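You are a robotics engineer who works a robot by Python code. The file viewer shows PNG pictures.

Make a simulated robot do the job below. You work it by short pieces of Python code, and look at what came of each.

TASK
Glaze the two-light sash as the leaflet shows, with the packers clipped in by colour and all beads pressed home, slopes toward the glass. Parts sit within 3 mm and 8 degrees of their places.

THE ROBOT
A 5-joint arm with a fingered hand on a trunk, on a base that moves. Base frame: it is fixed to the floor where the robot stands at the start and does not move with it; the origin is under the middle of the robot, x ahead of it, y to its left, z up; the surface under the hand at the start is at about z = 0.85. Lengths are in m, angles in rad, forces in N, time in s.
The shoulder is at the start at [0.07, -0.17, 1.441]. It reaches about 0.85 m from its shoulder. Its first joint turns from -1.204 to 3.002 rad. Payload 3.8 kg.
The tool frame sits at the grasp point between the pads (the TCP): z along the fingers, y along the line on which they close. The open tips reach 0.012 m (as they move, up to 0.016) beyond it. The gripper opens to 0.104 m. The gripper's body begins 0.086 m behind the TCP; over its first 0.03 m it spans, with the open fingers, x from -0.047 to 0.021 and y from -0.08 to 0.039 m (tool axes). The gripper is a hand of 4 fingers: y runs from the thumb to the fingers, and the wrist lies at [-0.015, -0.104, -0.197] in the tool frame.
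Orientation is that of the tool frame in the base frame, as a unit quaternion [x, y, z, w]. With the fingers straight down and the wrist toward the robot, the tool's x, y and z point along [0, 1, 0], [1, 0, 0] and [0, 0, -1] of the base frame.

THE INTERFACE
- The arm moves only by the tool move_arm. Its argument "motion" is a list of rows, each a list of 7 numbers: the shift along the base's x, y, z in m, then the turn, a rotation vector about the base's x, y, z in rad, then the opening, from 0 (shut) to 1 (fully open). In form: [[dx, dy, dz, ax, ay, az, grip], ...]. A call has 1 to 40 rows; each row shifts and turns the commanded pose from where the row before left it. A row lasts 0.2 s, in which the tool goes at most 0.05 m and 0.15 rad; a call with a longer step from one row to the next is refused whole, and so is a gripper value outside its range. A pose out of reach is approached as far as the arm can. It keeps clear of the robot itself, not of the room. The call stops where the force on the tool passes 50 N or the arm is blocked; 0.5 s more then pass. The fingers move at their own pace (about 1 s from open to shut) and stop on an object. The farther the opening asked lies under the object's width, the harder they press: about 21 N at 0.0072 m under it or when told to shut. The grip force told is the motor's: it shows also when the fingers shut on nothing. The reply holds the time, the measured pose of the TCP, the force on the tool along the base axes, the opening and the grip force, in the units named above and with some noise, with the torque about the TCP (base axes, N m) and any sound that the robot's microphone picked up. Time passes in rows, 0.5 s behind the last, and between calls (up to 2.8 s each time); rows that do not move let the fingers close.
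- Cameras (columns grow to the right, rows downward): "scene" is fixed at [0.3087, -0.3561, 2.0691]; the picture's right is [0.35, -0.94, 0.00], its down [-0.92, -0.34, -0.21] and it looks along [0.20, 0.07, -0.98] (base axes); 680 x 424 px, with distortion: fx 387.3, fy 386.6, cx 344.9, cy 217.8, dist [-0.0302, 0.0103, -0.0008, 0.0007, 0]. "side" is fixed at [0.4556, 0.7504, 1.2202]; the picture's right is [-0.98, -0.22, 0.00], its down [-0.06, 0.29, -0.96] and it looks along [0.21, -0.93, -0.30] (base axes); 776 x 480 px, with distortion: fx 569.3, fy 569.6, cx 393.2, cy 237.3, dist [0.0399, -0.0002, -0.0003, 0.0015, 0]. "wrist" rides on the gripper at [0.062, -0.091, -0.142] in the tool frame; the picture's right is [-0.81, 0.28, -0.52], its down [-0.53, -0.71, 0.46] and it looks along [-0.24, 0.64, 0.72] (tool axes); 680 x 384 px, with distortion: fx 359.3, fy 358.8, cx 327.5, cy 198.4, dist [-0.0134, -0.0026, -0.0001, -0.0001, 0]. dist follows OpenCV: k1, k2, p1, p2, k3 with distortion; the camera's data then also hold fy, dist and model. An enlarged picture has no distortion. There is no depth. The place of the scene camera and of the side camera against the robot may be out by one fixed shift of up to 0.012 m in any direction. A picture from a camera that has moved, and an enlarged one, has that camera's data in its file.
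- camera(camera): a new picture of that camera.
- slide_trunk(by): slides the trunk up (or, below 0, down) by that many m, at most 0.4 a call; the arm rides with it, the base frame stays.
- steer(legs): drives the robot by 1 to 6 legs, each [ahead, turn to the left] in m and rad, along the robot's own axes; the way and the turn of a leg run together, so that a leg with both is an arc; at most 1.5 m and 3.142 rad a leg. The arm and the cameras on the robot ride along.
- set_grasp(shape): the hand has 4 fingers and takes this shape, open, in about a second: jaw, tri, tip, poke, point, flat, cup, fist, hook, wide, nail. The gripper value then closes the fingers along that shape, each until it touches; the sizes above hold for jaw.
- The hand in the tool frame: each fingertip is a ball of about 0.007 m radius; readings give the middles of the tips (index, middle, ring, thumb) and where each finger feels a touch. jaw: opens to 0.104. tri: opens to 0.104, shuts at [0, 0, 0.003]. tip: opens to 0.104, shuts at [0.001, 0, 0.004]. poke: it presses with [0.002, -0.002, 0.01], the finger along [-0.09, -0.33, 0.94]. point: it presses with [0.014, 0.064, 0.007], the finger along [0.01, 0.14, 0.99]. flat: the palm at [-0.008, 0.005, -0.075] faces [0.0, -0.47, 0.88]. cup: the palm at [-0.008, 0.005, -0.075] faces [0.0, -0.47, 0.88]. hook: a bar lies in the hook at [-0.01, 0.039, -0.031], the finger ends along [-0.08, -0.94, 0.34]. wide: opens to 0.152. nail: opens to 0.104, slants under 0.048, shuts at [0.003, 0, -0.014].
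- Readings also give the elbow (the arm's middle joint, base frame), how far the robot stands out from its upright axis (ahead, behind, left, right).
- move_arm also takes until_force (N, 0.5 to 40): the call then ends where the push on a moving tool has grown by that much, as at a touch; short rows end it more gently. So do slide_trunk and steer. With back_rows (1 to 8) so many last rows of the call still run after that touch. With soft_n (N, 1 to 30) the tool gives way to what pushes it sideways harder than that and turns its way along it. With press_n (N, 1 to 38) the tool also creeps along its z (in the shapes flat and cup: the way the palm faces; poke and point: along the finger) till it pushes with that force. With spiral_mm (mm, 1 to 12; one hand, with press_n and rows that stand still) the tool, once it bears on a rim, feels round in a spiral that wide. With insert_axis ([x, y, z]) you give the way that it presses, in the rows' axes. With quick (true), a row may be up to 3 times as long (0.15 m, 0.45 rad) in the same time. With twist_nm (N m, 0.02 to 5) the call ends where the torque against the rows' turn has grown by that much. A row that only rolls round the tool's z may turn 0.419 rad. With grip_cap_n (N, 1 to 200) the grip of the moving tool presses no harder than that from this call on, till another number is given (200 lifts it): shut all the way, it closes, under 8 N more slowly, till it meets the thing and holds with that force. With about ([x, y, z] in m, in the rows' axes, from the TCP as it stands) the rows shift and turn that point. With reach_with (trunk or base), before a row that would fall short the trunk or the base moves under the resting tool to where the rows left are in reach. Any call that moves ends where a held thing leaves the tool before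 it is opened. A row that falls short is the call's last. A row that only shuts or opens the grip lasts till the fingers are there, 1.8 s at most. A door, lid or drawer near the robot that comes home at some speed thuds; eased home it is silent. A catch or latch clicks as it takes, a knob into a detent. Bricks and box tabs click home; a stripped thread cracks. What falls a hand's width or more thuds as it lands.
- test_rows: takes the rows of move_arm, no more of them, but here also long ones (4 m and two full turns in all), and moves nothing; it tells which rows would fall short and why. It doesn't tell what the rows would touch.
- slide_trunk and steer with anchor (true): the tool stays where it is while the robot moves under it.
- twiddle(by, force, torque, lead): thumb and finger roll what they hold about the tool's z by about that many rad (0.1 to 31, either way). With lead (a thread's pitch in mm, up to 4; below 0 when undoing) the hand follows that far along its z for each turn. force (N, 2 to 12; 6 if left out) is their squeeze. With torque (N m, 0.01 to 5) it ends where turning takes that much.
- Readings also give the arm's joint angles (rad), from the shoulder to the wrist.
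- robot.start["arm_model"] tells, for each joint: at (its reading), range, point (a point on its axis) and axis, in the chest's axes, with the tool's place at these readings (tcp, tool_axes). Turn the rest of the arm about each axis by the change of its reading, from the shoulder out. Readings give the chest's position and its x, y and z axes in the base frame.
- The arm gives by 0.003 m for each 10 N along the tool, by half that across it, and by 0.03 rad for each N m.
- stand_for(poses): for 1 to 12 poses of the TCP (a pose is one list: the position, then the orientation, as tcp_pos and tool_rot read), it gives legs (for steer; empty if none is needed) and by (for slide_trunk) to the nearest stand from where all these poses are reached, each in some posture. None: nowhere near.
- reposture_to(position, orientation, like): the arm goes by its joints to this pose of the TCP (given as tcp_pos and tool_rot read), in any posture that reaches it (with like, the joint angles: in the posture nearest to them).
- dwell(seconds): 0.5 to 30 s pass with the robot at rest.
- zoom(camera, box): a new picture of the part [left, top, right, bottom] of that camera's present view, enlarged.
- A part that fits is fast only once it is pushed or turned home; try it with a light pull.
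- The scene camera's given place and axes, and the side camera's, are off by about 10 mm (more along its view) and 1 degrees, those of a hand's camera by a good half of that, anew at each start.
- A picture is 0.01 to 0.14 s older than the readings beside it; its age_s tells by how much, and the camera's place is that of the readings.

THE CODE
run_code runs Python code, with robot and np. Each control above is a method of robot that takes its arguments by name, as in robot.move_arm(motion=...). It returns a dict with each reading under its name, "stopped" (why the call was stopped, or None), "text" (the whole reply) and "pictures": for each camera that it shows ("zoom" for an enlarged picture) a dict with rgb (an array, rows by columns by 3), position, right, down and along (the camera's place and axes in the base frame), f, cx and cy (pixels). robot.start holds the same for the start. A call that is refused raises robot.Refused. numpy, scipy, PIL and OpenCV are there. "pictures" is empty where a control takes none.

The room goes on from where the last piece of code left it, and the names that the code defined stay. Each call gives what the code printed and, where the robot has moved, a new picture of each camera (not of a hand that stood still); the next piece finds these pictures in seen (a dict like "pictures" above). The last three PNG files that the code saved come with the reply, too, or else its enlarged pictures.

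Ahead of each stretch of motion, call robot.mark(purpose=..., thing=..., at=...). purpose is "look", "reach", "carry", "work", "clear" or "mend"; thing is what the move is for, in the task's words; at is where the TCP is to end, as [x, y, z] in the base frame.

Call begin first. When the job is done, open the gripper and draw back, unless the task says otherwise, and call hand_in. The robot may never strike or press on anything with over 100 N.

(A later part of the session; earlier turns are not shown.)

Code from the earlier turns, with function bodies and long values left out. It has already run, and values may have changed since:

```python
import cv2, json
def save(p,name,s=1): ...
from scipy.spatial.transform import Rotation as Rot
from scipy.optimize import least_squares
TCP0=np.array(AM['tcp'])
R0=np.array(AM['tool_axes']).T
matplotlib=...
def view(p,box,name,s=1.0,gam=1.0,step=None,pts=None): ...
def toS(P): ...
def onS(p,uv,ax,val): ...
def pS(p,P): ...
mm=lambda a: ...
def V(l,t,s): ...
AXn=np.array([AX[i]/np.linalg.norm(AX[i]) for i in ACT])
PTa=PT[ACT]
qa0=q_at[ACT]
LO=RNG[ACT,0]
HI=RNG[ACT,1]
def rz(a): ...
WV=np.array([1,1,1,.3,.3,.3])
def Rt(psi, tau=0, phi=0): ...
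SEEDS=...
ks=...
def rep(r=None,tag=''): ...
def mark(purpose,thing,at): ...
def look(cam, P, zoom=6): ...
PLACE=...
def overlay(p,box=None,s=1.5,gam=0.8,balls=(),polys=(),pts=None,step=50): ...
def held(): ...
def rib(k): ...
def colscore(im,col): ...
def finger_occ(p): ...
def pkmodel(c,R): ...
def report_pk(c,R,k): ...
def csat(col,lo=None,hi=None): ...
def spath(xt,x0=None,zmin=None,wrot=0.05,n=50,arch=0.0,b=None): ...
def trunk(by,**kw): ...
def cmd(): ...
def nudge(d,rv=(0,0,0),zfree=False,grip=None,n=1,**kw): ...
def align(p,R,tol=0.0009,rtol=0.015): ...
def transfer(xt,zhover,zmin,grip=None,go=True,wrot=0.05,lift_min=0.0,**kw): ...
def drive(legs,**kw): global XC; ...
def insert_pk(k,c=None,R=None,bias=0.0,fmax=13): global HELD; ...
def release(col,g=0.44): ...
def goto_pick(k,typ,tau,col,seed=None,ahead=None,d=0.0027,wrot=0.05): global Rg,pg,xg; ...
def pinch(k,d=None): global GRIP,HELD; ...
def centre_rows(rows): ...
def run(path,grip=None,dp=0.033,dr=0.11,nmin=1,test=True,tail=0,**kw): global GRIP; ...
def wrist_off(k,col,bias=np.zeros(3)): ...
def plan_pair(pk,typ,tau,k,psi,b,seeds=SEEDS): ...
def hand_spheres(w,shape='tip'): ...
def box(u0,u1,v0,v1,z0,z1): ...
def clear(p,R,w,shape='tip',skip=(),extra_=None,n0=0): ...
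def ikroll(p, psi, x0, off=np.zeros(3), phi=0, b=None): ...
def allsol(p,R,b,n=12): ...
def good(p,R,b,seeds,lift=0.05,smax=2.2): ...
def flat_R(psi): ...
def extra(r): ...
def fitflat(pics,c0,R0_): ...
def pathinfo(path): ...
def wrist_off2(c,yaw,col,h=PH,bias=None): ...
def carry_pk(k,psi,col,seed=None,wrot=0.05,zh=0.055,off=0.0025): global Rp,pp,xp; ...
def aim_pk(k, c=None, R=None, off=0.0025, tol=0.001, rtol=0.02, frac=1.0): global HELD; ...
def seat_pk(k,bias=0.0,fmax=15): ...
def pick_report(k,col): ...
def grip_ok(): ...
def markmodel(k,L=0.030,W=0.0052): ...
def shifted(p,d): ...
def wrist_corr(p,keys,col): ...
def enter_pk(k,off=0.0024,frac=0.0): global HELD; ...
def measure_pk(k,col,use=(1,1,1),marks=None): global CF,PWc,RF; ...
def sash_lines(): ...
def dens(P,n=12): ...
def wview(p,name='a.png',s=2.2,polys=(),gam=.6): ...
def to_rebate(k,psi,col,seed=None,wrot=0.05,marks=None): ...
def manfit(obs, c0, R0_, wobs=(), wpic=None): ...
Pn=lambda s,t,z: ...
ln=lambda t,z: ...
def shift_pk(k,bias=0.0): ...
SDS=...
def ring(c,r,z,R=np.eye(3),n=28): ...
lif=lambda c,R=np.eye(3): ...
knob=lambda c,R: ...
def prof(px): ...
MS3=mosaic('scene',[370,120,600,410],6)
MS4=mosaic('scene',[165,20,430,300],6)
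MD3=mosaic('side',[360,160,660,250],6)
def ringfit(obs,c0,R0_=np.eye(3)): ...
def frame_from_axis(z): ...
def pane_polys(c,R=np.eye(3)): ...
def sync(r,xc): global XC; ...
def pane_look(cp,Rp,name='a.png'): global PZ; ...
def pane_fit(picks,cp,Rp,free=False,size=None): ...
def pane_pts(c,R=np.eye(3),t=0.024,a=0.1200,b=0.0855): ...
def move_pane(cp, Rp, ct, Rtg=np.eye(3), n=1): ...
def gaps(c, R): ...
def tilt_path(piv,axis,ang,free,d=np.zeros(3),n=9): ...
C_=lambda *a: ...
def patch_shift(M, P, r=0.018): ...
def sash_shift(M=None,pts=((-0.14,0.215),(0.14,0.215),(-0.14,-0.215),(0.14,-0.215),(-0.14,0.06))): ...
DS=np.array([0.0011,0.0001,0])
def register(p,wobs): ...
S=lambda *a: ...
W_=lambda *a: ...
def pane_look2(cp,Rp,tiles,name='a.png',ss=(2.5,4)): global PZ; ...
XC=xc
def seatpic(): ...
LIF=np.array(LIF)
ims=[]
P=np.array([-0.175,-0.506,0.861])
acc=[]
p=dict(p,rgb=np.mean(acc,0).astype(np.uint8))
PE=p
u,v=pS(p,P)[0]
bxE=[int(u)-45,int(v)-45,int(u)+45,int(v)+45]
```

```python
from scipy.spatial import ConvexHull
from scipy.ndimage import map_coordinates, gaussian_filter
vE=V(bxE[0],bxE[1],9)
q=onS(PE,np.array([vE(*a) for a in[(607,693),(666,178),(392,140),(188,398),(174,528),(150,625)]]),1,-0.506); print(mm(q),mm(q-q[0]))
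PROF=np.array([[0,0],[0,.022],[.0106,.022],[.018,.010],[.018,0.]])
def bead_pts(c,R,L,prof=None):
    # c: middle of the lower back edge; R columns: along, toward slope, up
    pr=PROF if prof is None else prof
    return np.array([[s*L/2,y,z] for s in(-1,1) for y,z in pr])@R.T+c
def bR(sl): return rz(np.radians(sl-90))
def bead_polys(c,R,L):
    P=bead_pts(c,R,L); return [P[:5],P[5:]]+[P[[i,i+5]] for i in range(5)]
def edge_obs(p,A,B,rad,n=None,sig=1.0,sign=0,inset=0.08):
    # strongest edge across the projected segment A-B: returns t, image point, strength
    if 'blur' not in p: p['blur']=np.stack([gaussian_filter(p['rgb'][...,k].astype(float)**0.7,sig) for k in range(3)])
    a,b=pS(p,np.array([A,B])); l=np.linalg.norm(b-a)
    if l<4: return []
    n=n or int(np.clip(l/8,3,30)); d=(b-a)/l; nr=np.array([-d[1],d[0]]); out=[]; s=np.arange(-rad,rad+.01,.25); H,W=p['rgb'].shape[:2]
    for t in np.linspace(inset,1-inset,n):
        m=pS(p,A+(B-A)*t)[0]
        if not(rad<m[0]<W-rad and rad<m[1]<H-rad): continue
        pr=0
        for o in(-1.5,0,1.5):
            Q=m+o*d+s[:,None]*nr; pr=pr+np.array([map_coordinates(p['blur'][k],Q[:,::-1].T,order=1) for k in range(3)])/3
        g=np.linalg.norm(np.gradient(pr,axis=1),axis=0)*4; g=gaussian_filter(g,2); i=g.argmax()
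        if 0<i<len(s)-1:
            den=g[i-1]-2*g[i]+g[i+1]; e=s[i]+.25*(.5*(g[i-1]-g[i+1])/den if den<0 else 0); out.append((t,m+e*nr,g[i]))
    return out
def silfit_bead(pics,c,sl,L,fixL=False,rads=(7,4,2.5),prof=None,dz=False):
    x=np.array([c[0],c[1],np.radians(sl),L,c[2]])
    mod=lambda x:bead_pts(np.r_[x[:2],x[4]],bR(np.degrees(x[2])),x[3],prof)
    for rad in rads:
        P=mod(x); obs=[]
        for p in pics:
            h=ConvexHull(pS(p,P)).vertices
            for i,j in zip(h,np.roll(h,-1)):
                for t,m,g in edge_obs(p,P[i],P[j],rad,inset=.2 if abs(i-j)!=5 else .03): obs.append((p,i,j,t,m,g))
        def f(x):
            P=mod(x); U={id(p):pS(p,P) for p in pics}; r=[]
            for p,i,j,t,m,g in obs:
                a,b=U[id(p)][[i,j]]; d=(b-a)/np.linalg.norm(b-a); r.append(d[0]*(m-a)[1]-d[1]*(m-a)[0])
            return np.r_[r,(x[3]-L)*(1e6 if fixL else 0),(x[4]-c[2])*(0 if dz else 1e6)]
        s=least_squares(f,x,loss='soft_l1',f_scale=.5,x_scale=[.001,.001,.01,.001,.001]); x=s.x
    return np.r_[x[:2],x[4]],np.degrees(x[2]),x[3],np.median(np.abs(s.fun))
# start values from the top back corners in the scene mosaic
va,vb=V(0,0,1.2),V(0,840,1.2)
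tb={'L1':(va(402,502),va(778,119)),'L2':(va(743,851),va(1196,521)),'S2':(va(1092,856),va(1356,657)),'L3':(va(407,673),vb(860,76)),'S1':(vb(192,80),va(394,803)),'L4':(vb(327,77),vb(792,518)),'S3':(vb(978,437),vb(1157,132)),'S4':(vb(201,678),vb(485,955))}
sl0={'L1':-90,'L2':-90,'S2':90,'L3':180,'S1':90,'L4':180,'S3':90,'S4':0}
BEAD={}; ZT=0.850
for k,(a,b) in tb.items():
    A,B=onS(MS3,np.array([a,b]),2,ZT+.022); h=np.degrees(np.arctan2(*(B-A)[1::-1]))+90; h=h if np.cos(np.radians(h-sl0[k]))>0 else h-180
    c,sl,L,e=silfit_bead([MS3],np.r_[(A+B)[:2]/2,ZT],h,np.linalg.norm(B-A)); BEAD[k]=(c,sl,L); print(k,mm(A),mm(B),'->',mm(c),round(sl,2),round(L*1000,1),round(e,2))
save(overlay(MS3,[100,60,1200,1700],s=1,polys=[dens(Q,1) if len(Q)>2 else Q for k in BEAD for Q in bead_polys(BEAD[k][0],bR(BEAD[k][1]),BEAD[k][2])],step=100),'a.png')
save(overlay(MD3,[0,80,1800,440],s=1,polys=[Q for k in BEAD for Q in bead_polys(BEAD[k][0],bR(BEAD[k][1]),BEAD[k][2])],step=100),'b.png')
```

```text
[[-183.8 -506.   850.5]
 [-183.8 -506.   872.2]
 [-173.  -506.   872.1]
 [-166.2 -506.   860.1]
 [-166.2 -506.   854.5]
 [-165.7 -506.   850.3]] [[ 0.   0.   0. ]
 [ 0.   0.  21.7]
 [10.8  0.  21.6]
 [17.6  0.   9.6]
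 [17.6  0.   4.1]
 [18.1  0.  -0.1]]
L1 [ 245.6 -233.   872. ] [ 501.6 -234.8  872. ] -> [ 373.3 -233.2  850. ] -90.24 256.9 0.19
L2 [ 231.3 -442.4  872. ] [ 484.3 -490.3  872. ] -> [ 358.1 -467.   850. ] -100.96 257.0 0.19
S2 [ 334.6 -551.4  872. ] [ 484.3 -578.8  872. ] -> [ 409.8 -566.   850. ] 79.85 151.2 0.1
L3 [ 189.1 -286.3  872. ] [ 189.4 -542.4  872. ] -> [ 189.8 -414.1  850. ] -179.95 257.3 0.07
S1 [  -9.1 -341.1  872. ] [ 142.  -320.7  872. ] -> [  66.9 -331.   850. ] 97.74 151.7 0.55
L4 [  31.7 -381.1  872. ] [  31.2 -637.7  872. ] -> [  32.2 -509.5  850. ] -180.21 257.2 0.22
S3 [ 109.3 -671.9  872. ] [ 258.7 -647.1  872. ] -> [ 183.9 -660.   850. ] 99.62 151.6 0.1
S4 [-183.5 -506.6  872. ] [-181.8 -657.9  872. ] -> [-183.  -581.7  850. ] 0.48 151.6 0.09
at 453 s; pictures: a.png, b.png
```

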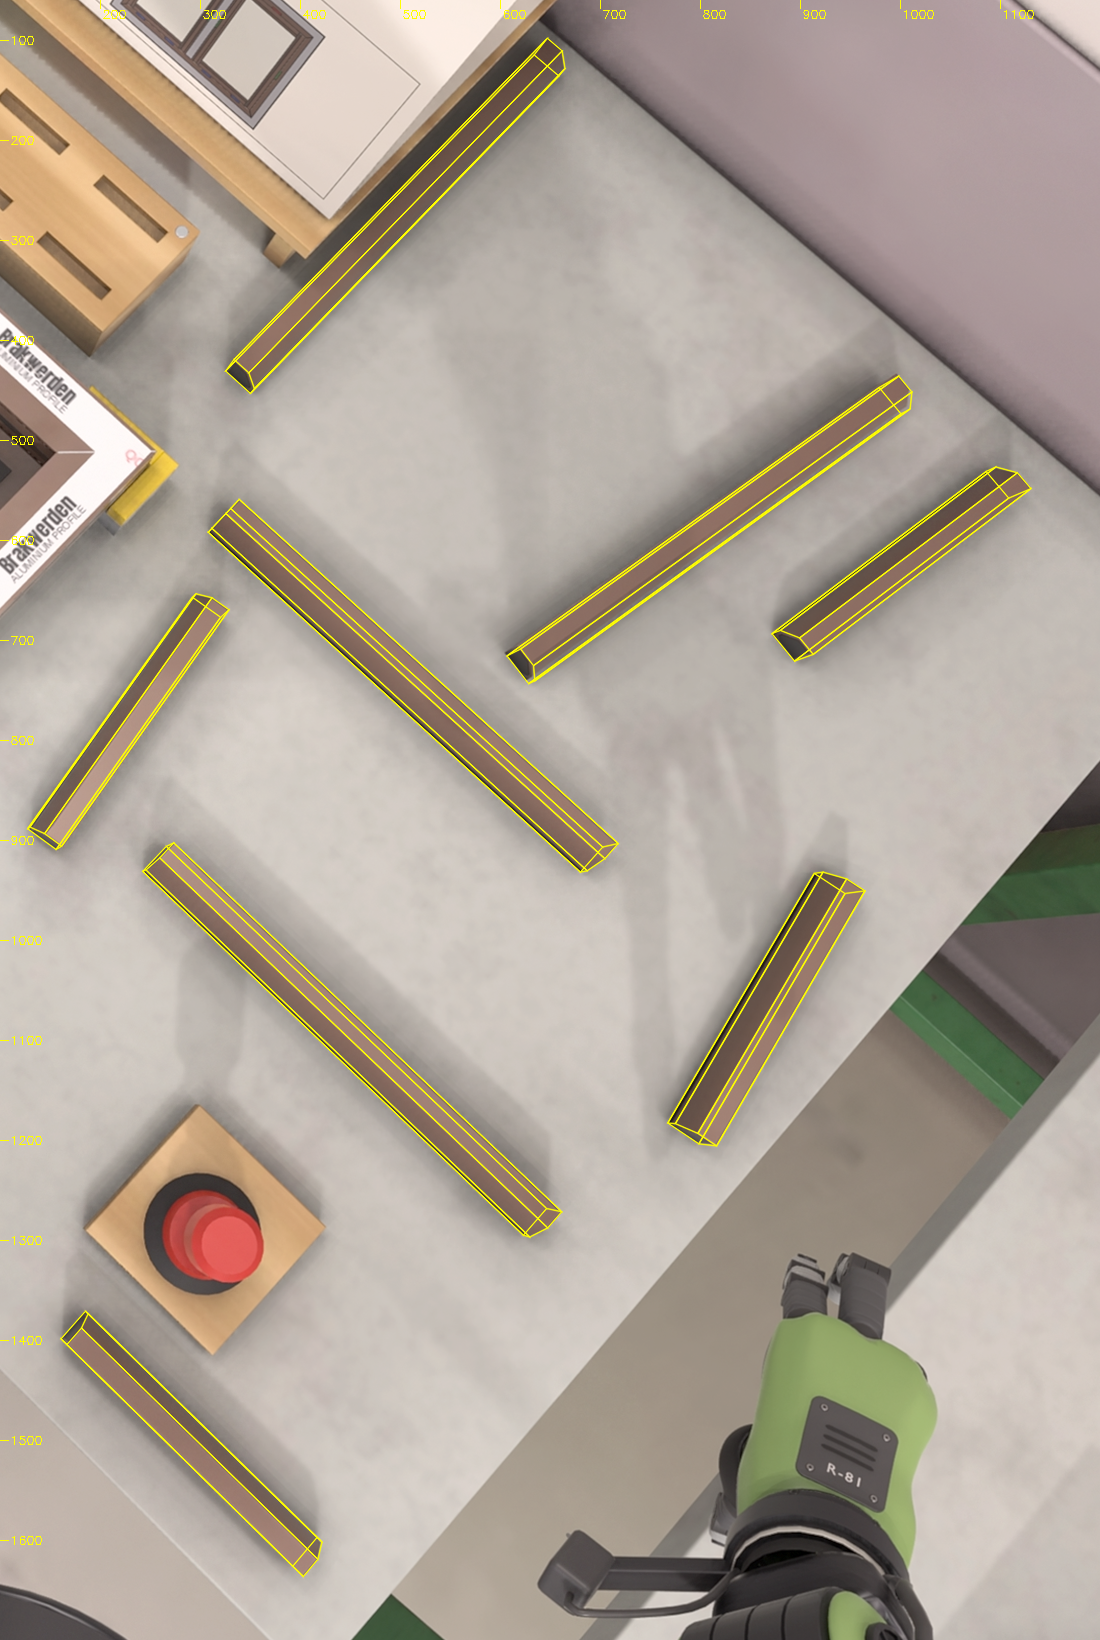

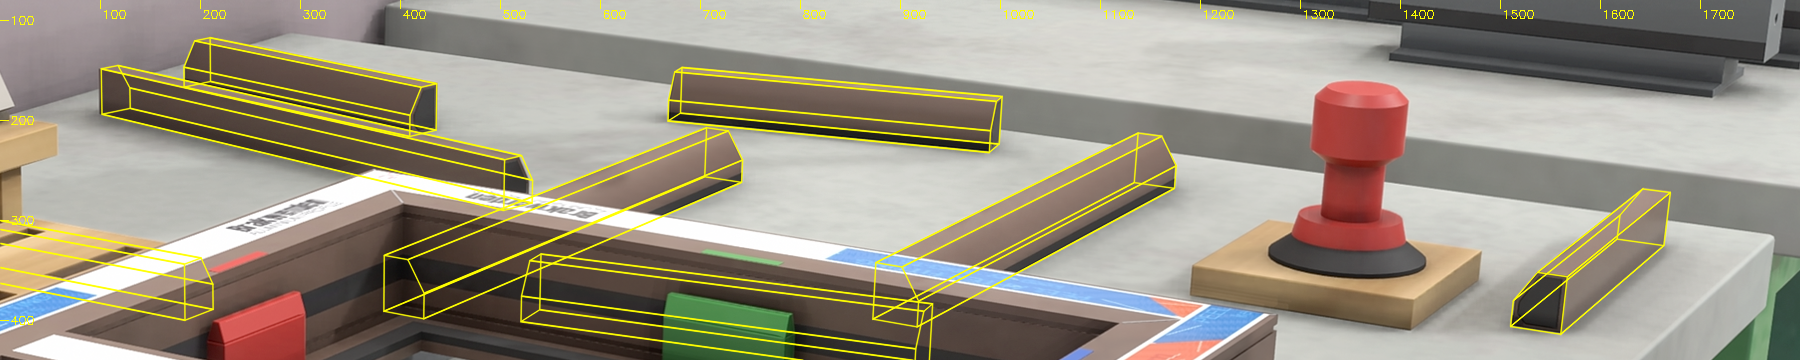

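```python
ims=[]
for n in PLACE:
    c=np.r_[PLACE[n],0.904]; t=np.array([0,1,0.]) if n[0] in 'br' else np.array([1.,0,0]); w=np.cross(t,[0,0,1])
    top=np.array([c+a*0.0218*t+b*0.0015*w for a,b in((-1,-1),(-1,1),(1,1),(1,-1))])
    u,v=pS(MS4,c)[0]; ims.append(overlay(MS4,[int(u)-50,int(v)-50,int(u)+50,int(v)+50],s=3.6,gam=.55,polys=[top],step=None))
save(np.vstack([np.hstack(ims[:5]),np.hstack(ims[5:])]),'a.png'); print(list(PLACE))
```

```text
['b1', 'b2', 'b3', 'b4', 'g1', 'g2', 'g3', 'g4', 'r1', 'r2']
at 453 s; pictures: a.png
```

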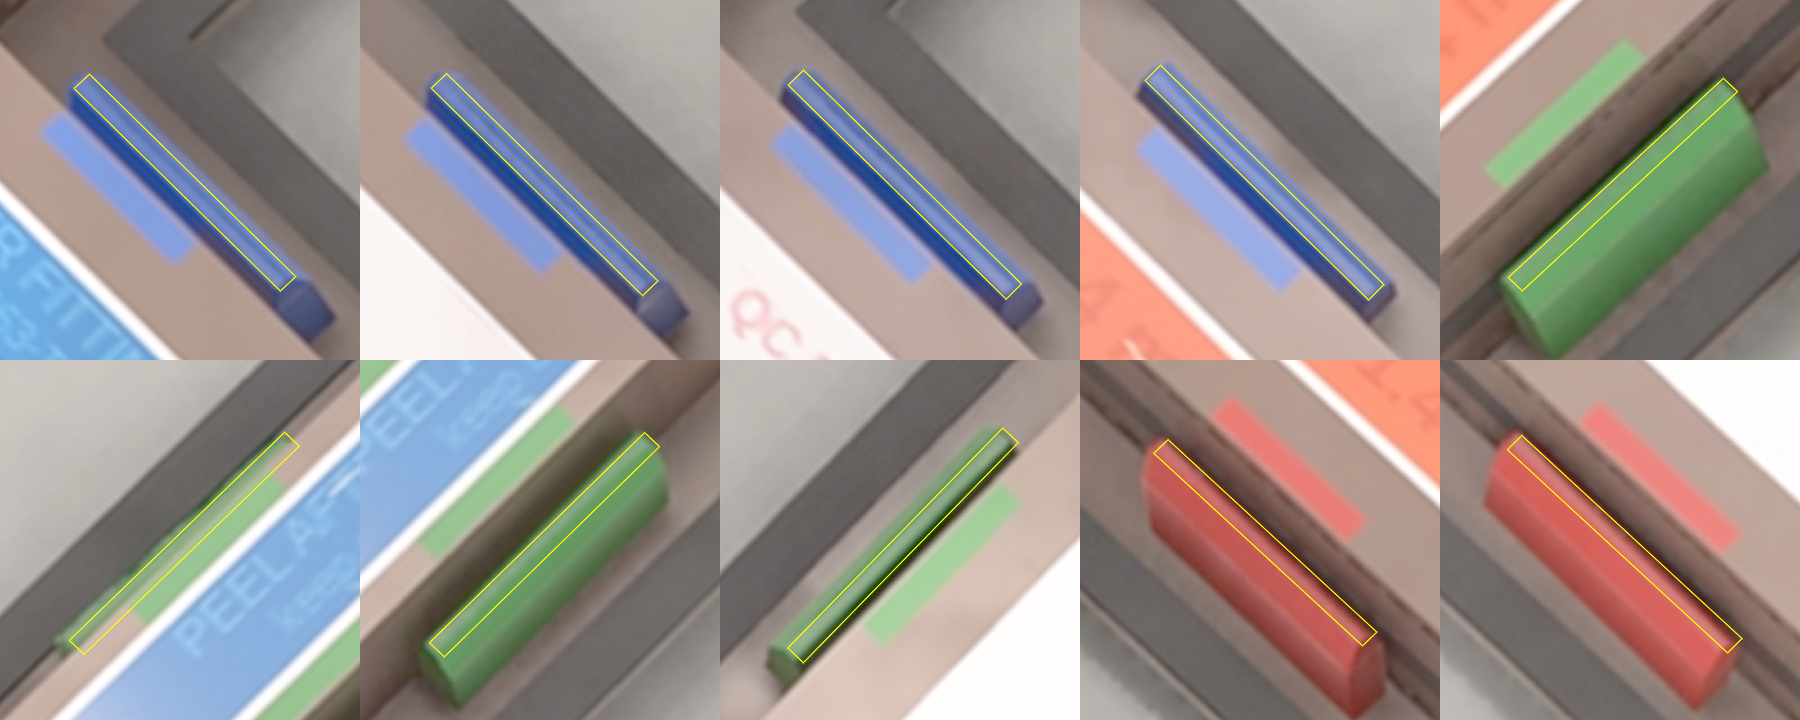

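```python
import time
def rodb(a,t):
    K=np.array([[0,-a[2],a[1]],[a[2],0,-a[0]],[-a[1],a[0],0]]); return np.eye(3)+np.sin(t)[:,None,None]*K+(1-np.cos(t))[:,None,None]*(K@K)
def FKb(x):
    N=len(x); R=np.broadcast_to(np.eye(3),(N,3,3)); t=np.c_[np.zeros((N,2)),x[:,5]]; P=[];A=[]
    for k in range(5):
        P.append(R@PTa[k]+t); A.append(R@AXn[k]); Ri=rodb(AXn[k],x[:,k]-qa0[k]); t=np.einsum('nij,nj->ni',R,PTa[k]-Ri@PTa[k])+t; R=R@Ri
    p=R@TCP0+t; P=np.stack(P,1);A=np.stack(A,1); J=np.zeros((N,6,6)); J[:,:3,:5]=np.cross(A,p[:,None]-P).transpose(0,2,1); J[:,3:,:5]=A.transpose(0,2,1); J[:,2,5]=1
    return p,R@R0,J,P
def IKb(p,R,x0,it=28,lim=0.12):
    x=np.tile(np.array(x0,float),(len(p),1)) if np.ndim(x0)==1 else x0.copy(); err=np.ones(len(p)); act=np.arange(len(p))
    for i in range(it):
        pp,RR,J,_=FKb(x[act]); e=np.c_[p[act]-pp,Rot.from_matrix(R[act]@RR.transpose(0,2,1)).as_rotvec()]*WV; n=np.linalg.norm(e,axis=1); err[act]=n
        k=n>2e-5; act=act[k]; e=e[k]; n=n[k]; Jw=J[k]*WV[:,None]
        if not len(act): break
        d=np.linalg.solve(Jw.transpose(0,2,1)@Jw+(1e-7+0.02*n*n)[:,None,None]*np.eye(6),np.einsum('nij,ni->nj',Jw,e)[...,None])[...,0]
        x[act]+=d*np.minimum(1,0.5/np.abs(d).max(1))[:,None]; x[act,:5]=np.clip(x[act,:5],LO+lim,HI-lim)
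    return x,err
print(SDS,SEEDS,WV)
gx=np.arange(-0.1,0.901,0.025); gy=np.arange(-0.95,0.451,0.025); gp=np.arange(-180,180,10)
G=np.array(np.meshgrid(gx,gy,gp,indexing='ij')).reshape(3,-1).T; k=np.hypot(G[:,0]-0.07,G[:,1]+0.17)<0.9; Gi=np.where(k)[0]; print(len(Gi))
RP={a:Rt(a) for a in gp}; GR=np.array([RP[int(a)] for a in G[Gi,2]]); GP=np.c_[G[Gi,:2],np.full(len(Gi),0.9)]
t0=time.time(); x,e=IKb(GP[::10],GR[::10],SDS[0]); print(time.time()-t0,(e<1e-4).mean())
```

```text
[array([-0.9 ,  1.5 ,  1.5 ,  0.  ,  1.5 ,  1.35]), array([-0.9,  1.9,  1.2,  0.9,  0.5,  1.2]), array([-0.84,  0.73,  2.2 , -1.76,  1.93,  1.4 ]), array([ 0.3 ,  0.05,  1.  , -0.6 ,  0.  ,  1.35]), array([-0.3,  0.6,  1.5,  0. ,  0. ,  1.4])] [array([-0.9 ,  1.5 ,  1.5 ,  0.  ,  1.5 ,  1.35]), array([-0.3,  1.2,  1.3,  0.8,  1. ,  1.2]), array([-0.9,  1.9,  1.2,  0.9,  0.5,  1.2]), array([ 0.3 ,  0.05,  1.  , -0.6 ,  0.  ,  1.35]), array([ 0.8 ,  0.3 ,  0.5 , -0.6 ,  0.  ,  1.25]), array([-0.8 ,  0.8 ,  1.7 , -0.5 ,  1.  ,  1.35])] [1.  1.  1.  0.3 0.3 0.3]
78264
2.1688239574432373 0.06515906477577615
at 453 s; pictures: none, as the robot has not moved
```

```python
SOLS=[]
def addseed(s):
    x,e=IKb(GP,GR,s); ok=(e<1e-4)&(x[:,2]>0.35); SOLS.append((x,ok)); print(ok.sum(), np.any([o for _,o in SOLS],0).sum())
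t0=time.time()
for s in SDS[:2]: addseed(s)
print(time.time()-t0)
```

```text
4571 4571
3785 4750
47.93754053115845
at 453 s; pictures: none, as the robot has not moved
```

```python
for s in SDS[2:4]: addseed(s)
```

```text
4983 5490
4286 5556
at 453 s; pictures: none, as the robot has not moved
```

```python
for s in [np.array([-0.9,1.6,1.0,0.9,-1.2,1.3]),np.array([-0.8,1.2,1.2,-0.8,2.5,1.3])]: addseed(s)
```

```text
2945 5556
5042 5556
at 453 s; pictures: none, as the robot has not moved
```

```python
TX=np.full((len(G),6),np.nan); TQ=np.full(len(G),np.inf)
for x,ok in SOLS:
    i=np.where(ok&(x[:,5]<1.42)&(x[:,5]>1.1))[0]; J=FKb(x[i])[2]; Ji=np.linalg.pinv(J); qj=np.abs(Ji[:,:5,:2]).max((1,2)); qz=np.linalg.norm(Ji[:,5,:2],axis=1)
    q=qz+qj/8; b=q<TQ[Gi[i]]; TQ[Gi[i][b]]=q[b]; TX[Gi[i][b]]=x[i][b]
TQ=TQ.reshape(len(gx),len(gy),len(gp)); TX=TX.reshape(len(gx),len(gy),len(gp),6)
print(np.isfinite(TQ).sum())
import matplotlib; matplotlib.use('Agg'); import matplotlib.pyplot as plt
fig,axs=plt.subplots(4,6,figsize=(18,12))
ks=[k for k in range(len(gp)) if np.isfinite(TQ[:,:,k]).sum()>0]; print([(gp[k],int(np.isfinite(TQ[:,:,k]).sum())) for k in ks])
ks=sorted(sorted(ks,key=lambda k:-np.isfinite(TQ[:,:,k]).sum())[:24])
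for ax,k in zip(axs.ravel(),ks):
    ax.imshow(np.where(np.isfinite(TQ[:,:,k]),TQ[:,:,k],np.nan),origin='lower',extent=[gy[0]-.0125,gy[-1]+.0125,gx[0]-.0125,gx[-1]+.0125],vmin=0,vmax=5,cmap='jet'); ax.invert_xaxis(); ax.set_title(str(gp[k])); ax.grid()
plt.tight_layout(); plt.savefig('a.png',dpi=95); plt.close()
```

```text
2911
Traceback (most recent call last):
  File "code227", line 7, in <module>
    import matplotlib; matplotlib.use('Agg'); import matplotlib.pyplot as plt
    ^^^^^^^^^^^^^^^^^
ModuleNotFoundError: No module named 'matplotlib'
at 453 s; pictures: none, as the robot has not moved
```

```python
ks=[k for k in range(len(gp)) if np.isfinite(TQ[:,:,k]).sum()>0]; print([(int(gp[k]),int(np.isfinite(TQ[:,:,k]).sum())) for k in ks])
ks=sorted(sorted(ks,key=lambda k:-np.isfinite(TQ[:,:,k]).sum())[:24]); ims=[]
for k in ks:
    a=TQ[::-1,::-1,k]; c=cv2.applyColorMap((np.clip(np.nan_to_num(a,posinf=0)/5,0,1)*255).astype(np.uint8),cv2.COLORMAP_JET)[...,::-1].copy(); c[~np.isfinite(a)]=255
    c=cv2.resize(c,None,fx=6,fy=6,interpolation=cv2.INTER_NEAREST)
    for xx in np.arange(0,0.9,.2): Y=int((gx[-1]-xx)/.025*6+3); cv2.line(c,(0,Y),(c.shape[1],Y),(160,160,160)); cv2.putText(c,f'{xx:.1f}',(0,Y),0,.35,(0,0,0))
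    for yy in np.arange(-.8,0.41,.2): X_=int((gy[-1]-yy)/.025*6+3); cv2.line(c,(X_,0),(X_,c.shape[0]),(160,160,160)); cv2.putText(c,f'{yy:.1f}',(X_,c.shape[0]-3),0,.35,(0,0,0))
    cv2.putText(c,str(gp[k]),(25,25),0,.8,(0,0,0),2); cv2.rectangle(c,(0,0),(c.shape[1]-1,c.shape[0]-1),(0,0,0)); ims.append(c)
while len(ims)%5: ims.append(ims[0]*0)
save(np.vstack([np.hstack(ims[i:i+5]) for i in range(0,len(ims),5)]),'a.png')
```

```text
[(-170, 7), (-160, 11), (-150, 15), (-140, 18), (-130, 22), (-120, 29), (-110, 40), (-100, 51), (-90, 57), (-80, 70), (-70, 78), (-60, 79), (-50, 97), (-40, 120), (-30, 145), (-20, 188), (-10, 257), (0, 279), (10, 298), (20, 279), (30, 191), (40, 152), (50, 117), (60, 94), (70, 71), (80, 57), (90, 43), (100, 30), (110, 16)]
at 453 s; pictures: a.png
```

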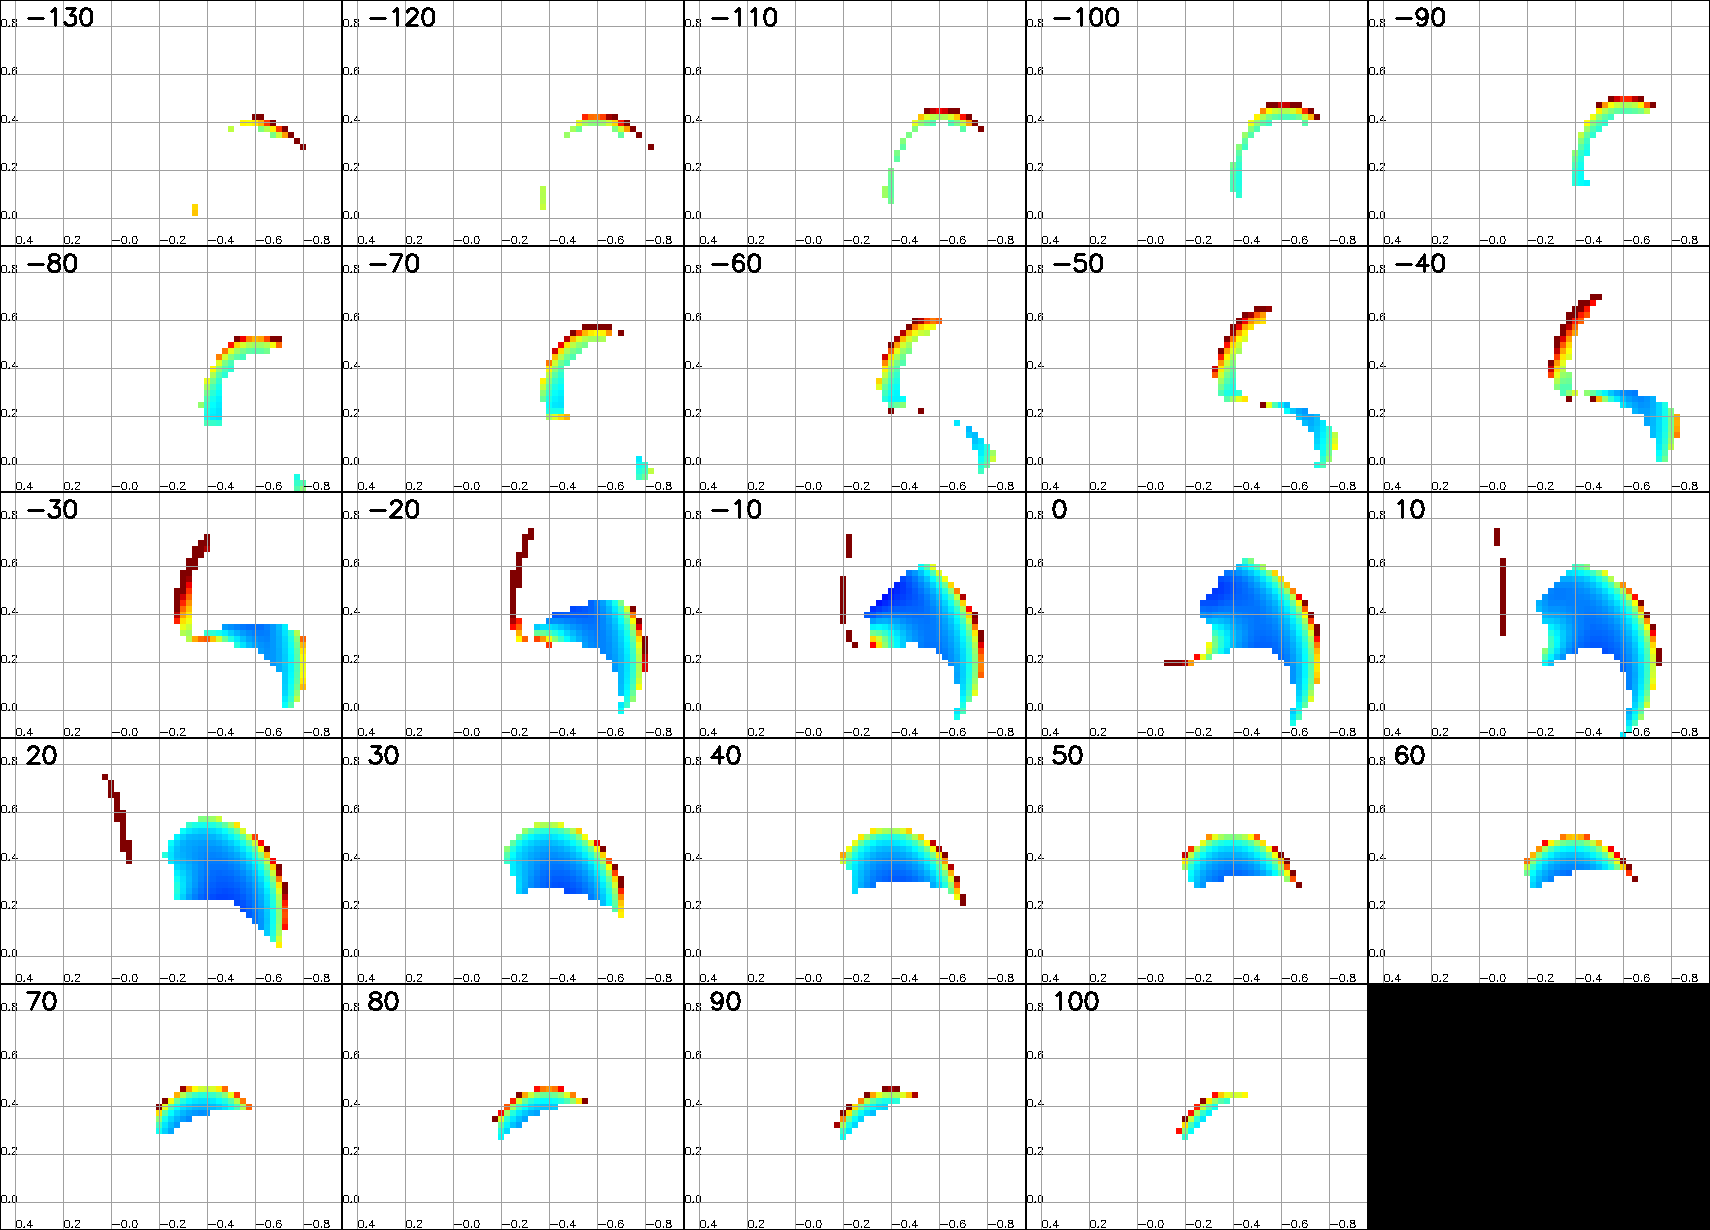

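```python
ZG=0.9047
SLOT={'nL':(np.array([-0.1293,0.1097,ZG])+DS,0),'nR':(np.array([-0.1293,-0.1097,ZG])+DS,0),'fL':(np.array([0.1293,0.1097,ZG])+DS,180),'fR':(np.array([0.1293,-0.1097,ZG])+DS,180),
      'sL':(np.array([0,0.2044,ZG])+DS,-90),'mL':(np.array([0,0.015,ZG])+DS,90),'mR':(np.array([0,-0.015,ZG])+DS,-90),'sR':(np.array([0,-0.2044,ZG])+DS,90)}
wrap=lambda a:(a+180)%360-180
def gpose(c,sl,ty,s=0.0,h=0.0215,y=0.007):
    return c+bR(sl)@np.array([s,y,h]), wrap(sl+(0 if ty=='F' else 180))
TASK={}
for k,(c,sl,L) in BEAD.items():
    for ty in 'FT': TASK[k,ty]=gpose(c,sl,ty)
for ty in 'FT': TASK['L1e',ty]=gpose(BEAD['L1'][0],BEAD['L1'][1],ty,s=0.105)
for k,(c,sl) in SLOT.items():
    for ty in 'FT': TASK[k,ty]=gpose(c,sl,ty)
print(mm(TASK['L1e','F'][0]))
bu=np.arange(-0.70,-0.17,0.025); bv=np.arange(-1.0,0.601,0.025); bt=np.arange(-180,180,5)
BG=np.array(np.meshgrid(bu,bv,bt,indexing='ij')).reshape(3,-1).T
def base_ok(B):
    c=B[:,:2]; th=np.radians(B[:,2]); d=np.full(len(B),1.)
    for vv in(-0.66,-0.80,0.635): d=np.minimum(d,np.hypot(np.maximum(-0.2-c[:,0],0),np.maximum(np.abs(c[:,1]-vv)-.025,0))-0.30)
    for a,b in([-.22,.14],[-.22,-.14],[-.05,.14],[-.05,-.14]): d=np.minimum(d,-0.216-(c[:,0]+a*np.cos(th)-b*np.sin(th))-0.015)
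    return d
BG=BG[base_ok(BG)>0.012]; print(len(BG))
from scipy.ndimage import map_coordinates as mc
TQf=np.where(np.isfinite(TQ),TQ,50.)
def rf(p,psi,B):
    th=np.radians(B[:,2]); d=p[:2]-B[:,:2]; return d[:,0]*np.cos(th)+d[:,1]*np.sin(th),-d[:,0]*np.sin(th)+d[:,1]*np.cos(th),wrap(psi-B[:,2])
def qual(p,psi,B):
    x,y,r=rf(p,psi,B); return mc(TQf,[(x-gx[0])/.025,(y-gy[0])/.025,(r+180)/10],order=1,cval=50)
FEAS={}
for k,(p,psi) in TASK.items():
    q=qual(p,psi,BG); FEAS[k]=q; m=q<3
    if m.any(): B=BG[m]; print(k,round(psi),m.sum(),'best',q.min().round(2),BG[q.argmin()].round(3),'u',B[:,0].min().round(2),B[:,0].max().round(2),'v',B[:,1].min().round(2),B[:,1].max().round(2),'th',B[:,2].min(),B[:,2].max())
    else: print(k,round(psi),'none',q.min().round(1))
```

```text
[ 268.2 -239.8  871.5]
49866
('L1', 'F') -90 3 best 2.77 [-0.275  0.075 30.   ] u -0.32 -0.27 v 0.0 0.18 th 30.0 40.0
('L1', 'T') 90 72 best 2.13 [-0.325 -0.175 50.   ] u -0.37 -0.27 v -0.37 -0.02 th 30.0 80.0
('L2', 'F') -101 none 3.3
('L2', 'T') 79 79 best 1.76 [-0.3   -0.325 40.   ] u -0.37 -0.25 v -0.37 -0.15 th 20.0 70.0
('S2', 'F') 80 none 18.9
('S2', 'T') -100 none 3.9
('L3', 'F') -180 none 49.8
('L3', 'T') 0 886 best 0.73 [-0.35  -0.125 10.   ] u -0.57 -0.2 v -0.8 0.28 th -15.0 80.0
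('S1', 'F') 98 1122 best 1.04 [-0.475 -0.475 75.   ] u -0.68 -0.22 v -0.87 0.05 th -5.0 120.0
('S1', 'T') -82 64 best 1.91 [-0.225  0.125  0.   ] u -0.62 -0.2 v -0.12 0.33 th -15.0 40.0
('L4', 'F') 180 none 10.2
('L4', 'T') 0 1483 best 0.9 [-0.475 -0.175  5.   ] u -0.7 -0.2 v -1.0 0.23 th -25.0 95.0
('S3', 'F') 100 144 best 1.87 [-0.475 -0.975 90.   ] u -0.55 -0.25 v -1.0 -0.3 th 0.0 110.0
('S3', 'T') -80 52 best 2.23 [-0.25 -0.25 10.  ] u -0.57 -0.2 v -0.55 -0.02 th -10.0 55.0
('S4', 'F') 0 1824 best 0.85 [-0.7   -0.275 10.   ] u -0.7 -0.2 v -1.0 0.15 th -40.0 105.0
('S4', 'T') -180 13 best 1.99 [-0.475 -0.975 90.   ] u -0.6 -0.47 v -1.0 -0.92 th 80.0 90.0
('L1e', 'F') -90 15 best 2.28 [-0.225  0.225 10.   ] u -0.42 -0.22 v 0.0 0.3 th 10.0 40.0
('L1e', 'T') 90 621 best 1.19 [-0.35  -0.275 65.   ] u -0.47 -0.22 v -0.47 0.15 th 10.0 95.0
('nL', 'F') 0 620 best 0.75 [-0.65  0.4  10.  ] u -0.7 -0.45 v -0.5 0.6 th -15.0 110.0
('nL', 'T') -180 47 best 1.6 [ -0.425  -0.35  100.   ] u -0.55 -0.37 v -0.45 -0.15 th 80.0 110.0
('nR', 'F') 0 1255 best 0.77 [-0.675  0.2   10.   ] u -0.7 -0.25 v -0.72 0.58 th -35.0 110.0
('nR', 'T') -180 11 best 2.0 [-0.425 -0.4   80.   ] u -0.55 -0.37 v -0.62 -0.37 th 80.0 100.0
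('fL', 'F') -180 none 12.0
('fL', 'T') 0 214 best 1.18 [-0.5  0.5 10. ] u -0.65 -0.32 v -0.42 0.6 th 10.0 100.0
('fR', 'F') -180 none 26.3
('fR', 'T') 0 649 best 0.78 [-0.425  0.2   10.   ] u -0.62 -0.2 v -0.57 0.45 th -15.0 90.0
('sL', 'F') -90 7 best 2.58 [-0.525  0.6   15.   ] u -0.65 -0.52 v 0.48 0.6 th 15.0 30.0
('sL', 'T') 90 2338 best 0.99 [-0.55   0.125 70.   ] u -0.7 -0.35 v -0.45 0.55 th 10.0 135.0
('mL', 'F') 90 2260 best 0.99 [-0.55 -0.05 70.  ] u -0.7 -0.27 v -0.62 0.4 th -10.0 130.0
('mL', 'T') -90 18 best 2.28 [-0.525  0.55  10.   ] u -0.65 -0.47 v 0.3 0.6 th 10.0 30.0
('mR', 'F') -90 17 best 2.31 [-0.525  0.5   10.   ] u -0.7 -0.42 v 0.23 0.55 th 5.0 40.0
('mR', 'T') 90 2214 best 0.98 [-0.525 -0.1   70.   ] u -0.7 -0.25 v -0.65 0.4 th -10.0 130.0
('sR', 'F') 90 1999 best 0.98 [-0.525 -0.275 70.   ] u -0.7 -0.25 v -0.82 0.25 th -10.0 130.0
('sR', 'T') -90 66 best 1.96 [-0.25   0.275 -5.   ] u -0.7 -0.2 v 0.05 0.45 th -10.0 40.0
at 453 s; pictures: none, as the robot has not moved
```

```python
Gk=np.where((np.hypot(G[:,0]-0.07,G[:,1]+0.17)<0.85)&(G[:,0]>-0.01)&(G[:,1]<-0.06)&(G[:,2]>=-150)&(G[:,2]<=120))[0]; print(len(Gk))
TAB={(0,0):(TQf,TX)}
def maketab(tau,phi):
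    RP={a:Rt(a,tau,phi) for a in gp}; GR=np.array([RP[int(a)] for a in G[Gk,2]]); GP=np.c_[G[Gk,:2],np.full(len(Gk),0.9)]
    tx=np.full((len(G),6),np.nan); tq=np.full(len(G),50.)
    for s in (SDS[0],SDS[1],SDS[2]):
        x,e=IKb(GP,GR,s,it=22); i=np.where((e<1e-4)&(x[:,2]>0.35)&(x[:,5]<1.42)&(x[:,5]>1.1))[0]
        Ji=np.linalg.pinv(FKb(x[i])[2]); q=np.linalg.norm(Ji[:,5,:2],axis=1)+np.abs(Ji[:,:5,:2]).max((1,2))/8; b=q<tq[Gk[i]]; tq[Gk[i][b]]=q[b]; tx[Gk[i][b]]=x[i][b]
    TAB[tau,phi]=(tq.reshape(TQ.shape),tx.reshape(TX.shape)); print(tau,phi,(tq<3).sum())
t0=time.time()
for a in((-12,0),(12,0),(0,12)): maketab(*a)
print(time.time()-t0)
```

```text
32284
-12 0 2347
12 0 2418
0 12 2917
75.13439011573792
at 453 s; pictures: none, as the robot has not moved
```

```python
for a in((0,-10),(-12,12),(12,12)): maketab(*a)
```

```text
0 -10 413
-12 12 2946
12 12 2974
at 453 s; pictures: none, as the robot has not moved
```

```python
for a in((-12,-10),(12,-10)): maketab(*a)
def qual(p,psi,B,tp=(0,0)):
    x,y,r=rf(p,psi,B); return mc(TAB[tp][0],[(x-gx[0])/.025,(y-gy[0])/.025,(r+180)/10],order=1,cval=50)
for ty in 'FT': TASK['S2e',ty]=gpose(BEAD['S2'][0],BEAD['S2'][1],ty,s=-0.03)
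print(mm(TASK['S2e','F'][0])); print(' '*12,*[f'{str(k):>11}' for k in TAB])
for k,(p,psi) in TASK.items():
    o=[]
    for tp in TAB:
        q=qual(p,psi,BG,tp); o.append(f'{q.min():5.1f}/{(q<3).sum():5d}')
    print(f'{k[0]:>4}{k[1]:>2}{psi:6.0f}',*o)
```

```text
-12 -10 720
12 -10 735
[ 381.5 -553.8  871.5]
                  (0, 0)    (-12, 0)     (12, 0)     (0, 12)    (0, -10)   (-12, 12)    (12, 12)  (-12, -10)   (12, -10)
  L1 F   -90   2.8/    3   3.0/    0   2.1/   25   2.2/   15   3.1/    0   3.0/    0   1.7/   73   5.1/    0   3.0/    1
  L1 T    90   2.1/   72   1.6/  274   4.4/    0   2.4/   27   2.0/   29   1.8/  133   4.9/    0   1.4/  167   3.5/    0
  L2 F  -101   3.3/    0   4.1/    0   2.3/   10   2.5/    6   4.2/    0   7.8/    0   2.0/   24   3.7/    0   2.7/    1
  L2 T    79   1.8/   79   1.5/  224   2.5/    4   2.0/   36   1.7/   26   1.6/  116   2.8/    3   1.3/  131   2.6/    3
  S2 F    80  18.9/    0   2.3/    8  49.9/    0  39.7/    0   3.1/    0   3.1/    0  49.9/    0   1.9/   20  49.9/    0
  S2 T  -100   3.9/    0  25.0/    0   2.5/    5  13.5/    0   4.5/    0  48.1/    0   3.2/    0  26.8/    0   2.9/    1
  L3 F  -180  49.8/    0  50.0/    0  50.0/    0  50.0/    0  50.0/    0  50.0/    0  50.0/    0  50.0/    0  50.0/    0
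  L3 T     0   0.7/  886   0.8/  486   0.8/ 1554   0.7/ 1515   1.3/    7   0.8/ 1477   0.7/ 1606   3.1/    0   1.0/  308
  S1 F    98   1.0/ 1122   1.0/ 1949   1.2/  561   0.9/ 1373   1.2/  248   0.9/ 1832   0.9/  943   1.1/  669   1.6/  112
  S1 T   -82   1.9/   64   2.2/   25   1.7/  170   1.1/  354   3.4/    0   1.3/  213   1.1/  620   3.0/    0   2.4/   16
  L4 F   180  10.2/    0   2.5/    2  49.8/    0  17.0/    0  38.2/    0   2.9/    1  38.9/    0   2.4/    3  50.0/    0
  L4 T    -0   0.9/ 1483   1.0/ 1087   1.0/ 2063   0.8/ 2005   1.3/   51   0.8/ 1884   0.8/ 2114   3.0/    0   1.1/  506
  S3 F   100   1.9/  144   1.5/  558   2.8/    2   1.9/  108   2.5/    7   1.5/  383   2.6/    3   1.6/  194   6.4/    0
  S3 T   -80   2.2/   52   2.3/   20   1.8/  106   1.3/  294   3.2/    0   1.5/  188   1.1/  517   3.1/    0   3.1/    0
  S4 F     0   0.9/ 1824   0.8/ 1554   1.0/ 1829   1.1/ 1387   1.1/  192   0.8/ 1248   0.9/ 1505   1.0/  132   1.0/  560
  S4 T  -180   2.0/   13   1.4/   79   3.4/    0   1.5/   30   5.6/    0   1.2/   99   2.1/   10   1.5/   43   4.9/    0
 L1e F   -90   2.3/   15   2.7/    6   2.1/   56   1.6/   68   3.4/    0   1.9/   40   1.4/  167   3.8/    0   2.8/    3
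 L1e T    90   1.2/  621   1.1/ 1142   1.4/  235   1.3/  608   1.3/  152   1.2/  845   1.4/  343   1.1/  479   1.6/   53
  nL F     0   0.7/  620   0.8/  270   0.8/ 1002   0.8/  677   1.3/    3   0.8/  505   1.0/  883   2.4/    5   1.0/  281
  nL T  -180   1.6/   47   1.3/  210   2.4/    4   1.5/   92   2.5/    1   1.2/  254   1.7/   32   1.4/  123  31.2/    0
  nR F     0   0.8/ 1255   0.8/  758   0.8/ 1567   0.8/ 1156   1.1/   40   0.8/  954   1.0/ 1379   2.4/    5   1.0/  476
  nR T  -180   2.0/   11   1.5/  114   6.6/    0   1.7/   33   5.7/    0   1.4/  148   2.2/    6   1.5/   63  50.0/    0
  fL F  -180  12.0/    0   2.2/   17  29.2/    0   8.9/    0  39.5/    0   2.3/    8  19.6/    0   2.0/    7  50.0/    0
  fL T     0   1.2/  214   1.7/  230   0.8/  881   0.7/ 1283   3.5/    0   0.8/ 1122   0.8/ 1460   2.8/    3   1.0/   33
  fR F  -180  26.3/    0   2.0/    5  50.0/    0   8.0/    0  50.0/    0   2.8/    2  28.0/    0   2.5/    1  50.0/    0
  fR T     0   0.8/  649   0.8/  296   0.8/ 1427   0.7/ 1582   3.9/    0   0.7/ 1415   0.7/ 1732   2.9/    3   1.0/  259
  sL F   -90   2.6/    7   3.0/    1   2.1/   34   2.0/   25   3.8/    0   1.9/   18   1.5/   68   3.2/    0   3.0/    0
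  sL T    90   1.0/ 2338   0.7/ 2393   1.0/ 1784   0.9/ 2431   1.0/  426   0.9/ 2492   0.9/ 2127   0.9/  588   1.1/  571
  mL F    90   1.0/ 2260   0.8/ 2506   1.0/ 1688   0.9/ 2393   1.0/  431   0.9/ 2543   0.9/ 2085   0.9/  660   1.1/  518
  mL T   -90   2.3/   18   2.7/    5   2.0/   74   1.7/   79   3.2/    0   1.9/   51   1.4/  182   3.1/    0   2.5/   11
  mR F   -90   2.3/   17   2.7/    5   1.9/   94   1.6/   94   3.2/    0   1.8/   60   1.4/  218   3.0/    0   2.5/   13
  mR T    90   1.0/ 2214   0.9/ 2528   1.0/ 1643   0.9/ 2364   1.1/  439   0.9/ 2561   0.9/ 2055   0.9/  682   1.1/  496
  sR F    90   1.0/ 1999   1.0/ 2442   1.0/ 1399   0.9/ 2215   1.1/  420   0.9/ 2545   0.9/ 1861   0.9/  723   1.2/  380
  sR T   -90   2.0/   66   2.2/   13   1.6/  207   1.3/  195   3.2/    0   1.5/  104   1.2/  392   2.9/    3   2.4/   22
 S2e F    80   2.6/    2   1.8/   53  28.2/    0   3.3/    0   2.6/    6   2.2/   12  44.1/    0   1.5/   48  13.2/    0
 S2e T  -100   2.9/    1   6.9/    0   2.5/   12   3.6/    0   3.7/    0  13.4/    0   2.2/   13  11.9/    0   2.9/    1
at 453 s; pictures: none, as the robot has not moved
```

```python
CS=toS(robot.start['pictures']['scene']['position']); CD=toS(robot.start['pictures']['side']['position']); print(CS,CD)
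def segdist(A,B,C,D):
    # min distance between segments AB (N,3) and CD, by sampling AB
    o=np.full(len(A),9.); e=D-C
    for t in np.linspace(0,1,7):
        P=A+(B-A)*t; s=np.clip((P-C)@e/(e@e),0,1); o=np.minimum(o,np.linalg.norm(P-C-s[:,None]*e,axis=1))
    return o
def stand_x(p,psi,B,tp):
    x,y,r=rf(p,psi,B); X_=TAB[tp][1][np.round((x-gx[0])/.025).astype(int),np.round((y-gy[0])/.025).astype(int),np.round((r+180)/10).astype(int)%36].copy(); X_[:,5]+=p[2]-0.9; return X_
def vis(p,psi,B,tp,pts,cam=None):
    cam=CS if cam is None else cam
    X_=stand_x(p,psi,B,tp); X_[:,5]+=0.02; pp,R,J,P=FKb(X_); th=np.radians(B[:,2]); c,s=np.cos(th),np.sin(th)
    W=lambda Q:np.c_[B[:,0]+c*Q[:,0]-s*Q[:,1],B[:,1]+s*Q[:,0]+c*Q[:,1],Q[:,2]]
    ch=np.c_[np.zeros((len(B),2)),X_[:,5]]; out=[]
    for q in pts:
        d=np.min([segdist(W(P[:,1]),W(P[:,2]),cam,q)-.06,segdist(W(P[:,2]),W(P[:,3]),cam,q)-.05,segdist(W(P[:,3]),W(pp+R@[-.01,0,-.06]),cam,q)-.045,segdist(W(ch+[.04,0,0]),W(P[:,1]),cam,q)-.1,segdist(W(ch+[.04,0,-.2]),W(ch+[.1,0,.4]),cam,q)-.11,segdist(W(ch*0+[-.135,0,.3]),W(ch*0+[-.135,0,1.5]),cam,q)-.15],0); out.append(d)
    return np.array(out)
def dcost(A,B):
    d=B[None,:,:2]-A[:,None,:2]; L=np.linalg.norm(d,axis=2); h=np.degrees(np.arctan2(d[...,1],d[...,0])); best=np.full(L.shape,99.)
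    for hh in(h,wrap(h+180)):
        t1=np.abs(hh-A[:,None,2]); t2=np.abs(hh-B[None,:,2]); c=L+0.3*np.radians(t1+t2)+0.1*(1+(t1>4)+(t2>4))
        umax=np.maximum(A[:,None,0],B[None,:,0]); ar=np.radians(hh); col=np.maximum(-.22*np.cos(ar),-.05*np.cos(ar))+.14*np.abs(np.sin(ar))
        c=np.where(umax+col>-0.232,99,c)
        sw=np.maximum(np.abs(hh),np.maximum(np.abs(A[:,None,2]),np.abs(B[None,:,2]))); best=np.minimum(best,c)
    for t in np.linspace(0,1,7)[1:-1]:
        P=A[:,None,:2]+d*t
        for vv in(-0.66,-0.80,0.635): best=np.where(np.hypot(np.maximum(-0.2-P[...,0],0),np.maximum(np.abs(P[...,1]-vv)-.025,0))<0.31,99,best)
    t=np.abs(A[:,None,2]-B[None,:,2]); return np.where(L<0.012,0.3*np.radians(t)+0.1*(t>1),best)
def cand(p,psi,tp,qmax,wq,ends=None,nmax=900):
    q=qual(p,psi,BG,tp); m=np.where(q<qmax)[0]; X_=stand_x(p,psi,BG[m],tp); m=m[X_[:,5]>1.2]; c=wq*q[m]
    if ends is not None: v=vis(p,psi,BG[m],tp,ends); c=c+0.35*(v<0.0).sum(0)
    if len(m)>nmax: k=np.argsort(c)[:nmax]; m,c=m[k],c[k]
    return BG[m],c
def slot_ends(k):
    c,sl=SLOT[k]; L=0.1515 if k[0] in 'nf' else 0.257; return [c+bR(sl)@[s*L/2,0.005,0.03] for s in(-1,1)]
OPT={'S4':[('F',(0,0),('nL','nR'))],'S2':[('F',(-12,0),('nL','nR'))],'S1':[('T',(0,12),('fL','fR'))],'S3':[('T',(0,12),('fL','fR'))]}
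for k in('L1','L2','L3','L4'): OPT[k]=[('T',(0,12),('sL','mL','mR','sR'))]
TASK['L1r','T']=(np.array([0.30,-0.29,0.8715]),90.); TASK['S2','F']=gpose(BEAD['S2'][0],BEAD['S2'][1],'F',s=-0.015)
CP={};CL={}
for k,o in OPT.items():
    for ty,tp,sl in o:
        B,c=cand(*TASK['L1r' if k=='L1' else k,ty],tp,2.9,0.15)
        if k=='L1': q=qual(*TASK['L1e','T'],B,tp); B,c=B[q<2.6],c[q<2.6]
        CP[k,ty,tp]=(B,c); print(k,len(c))
        for s in sl:
            if (s,ty,tp) not in CL: CL[s,ty,tp]=cand(*TASK[s,ty],tp,2.6,0.35,slot_ends(s)); print('  ',s,len(CL[s,ty,tp][1]),CL[s,ty,tp][1].min().round(2))
# lifter pad
qq=np.array([qual(LIF,a,BG,(0,0)) for a in range(-40,131,10)]); m=np.where(qq.min(0)<2.0)[0]; CPAD=(BG[m],0.15*qq.min(0)[m]); print(len(m))
```

```text
[-0.1817 -0.3008  2.0691] [-0.4919  0.7715  1.2202]
S4 900
   nL 565 0.33
   nR 900 0.27
S2 9
   nL 226 0.62
   nR 683 0.31
S1 343
   fL 900 0.26
   fR 900 0.25
S3 283
L1 205
   sL 900 0.41
   mL 69 0.59
   mR 900 0.33
   sR 178 0.46
L2 18
L3 900
L4 900
4348
at 453 s; pictures: none, as the robot has not moved
```

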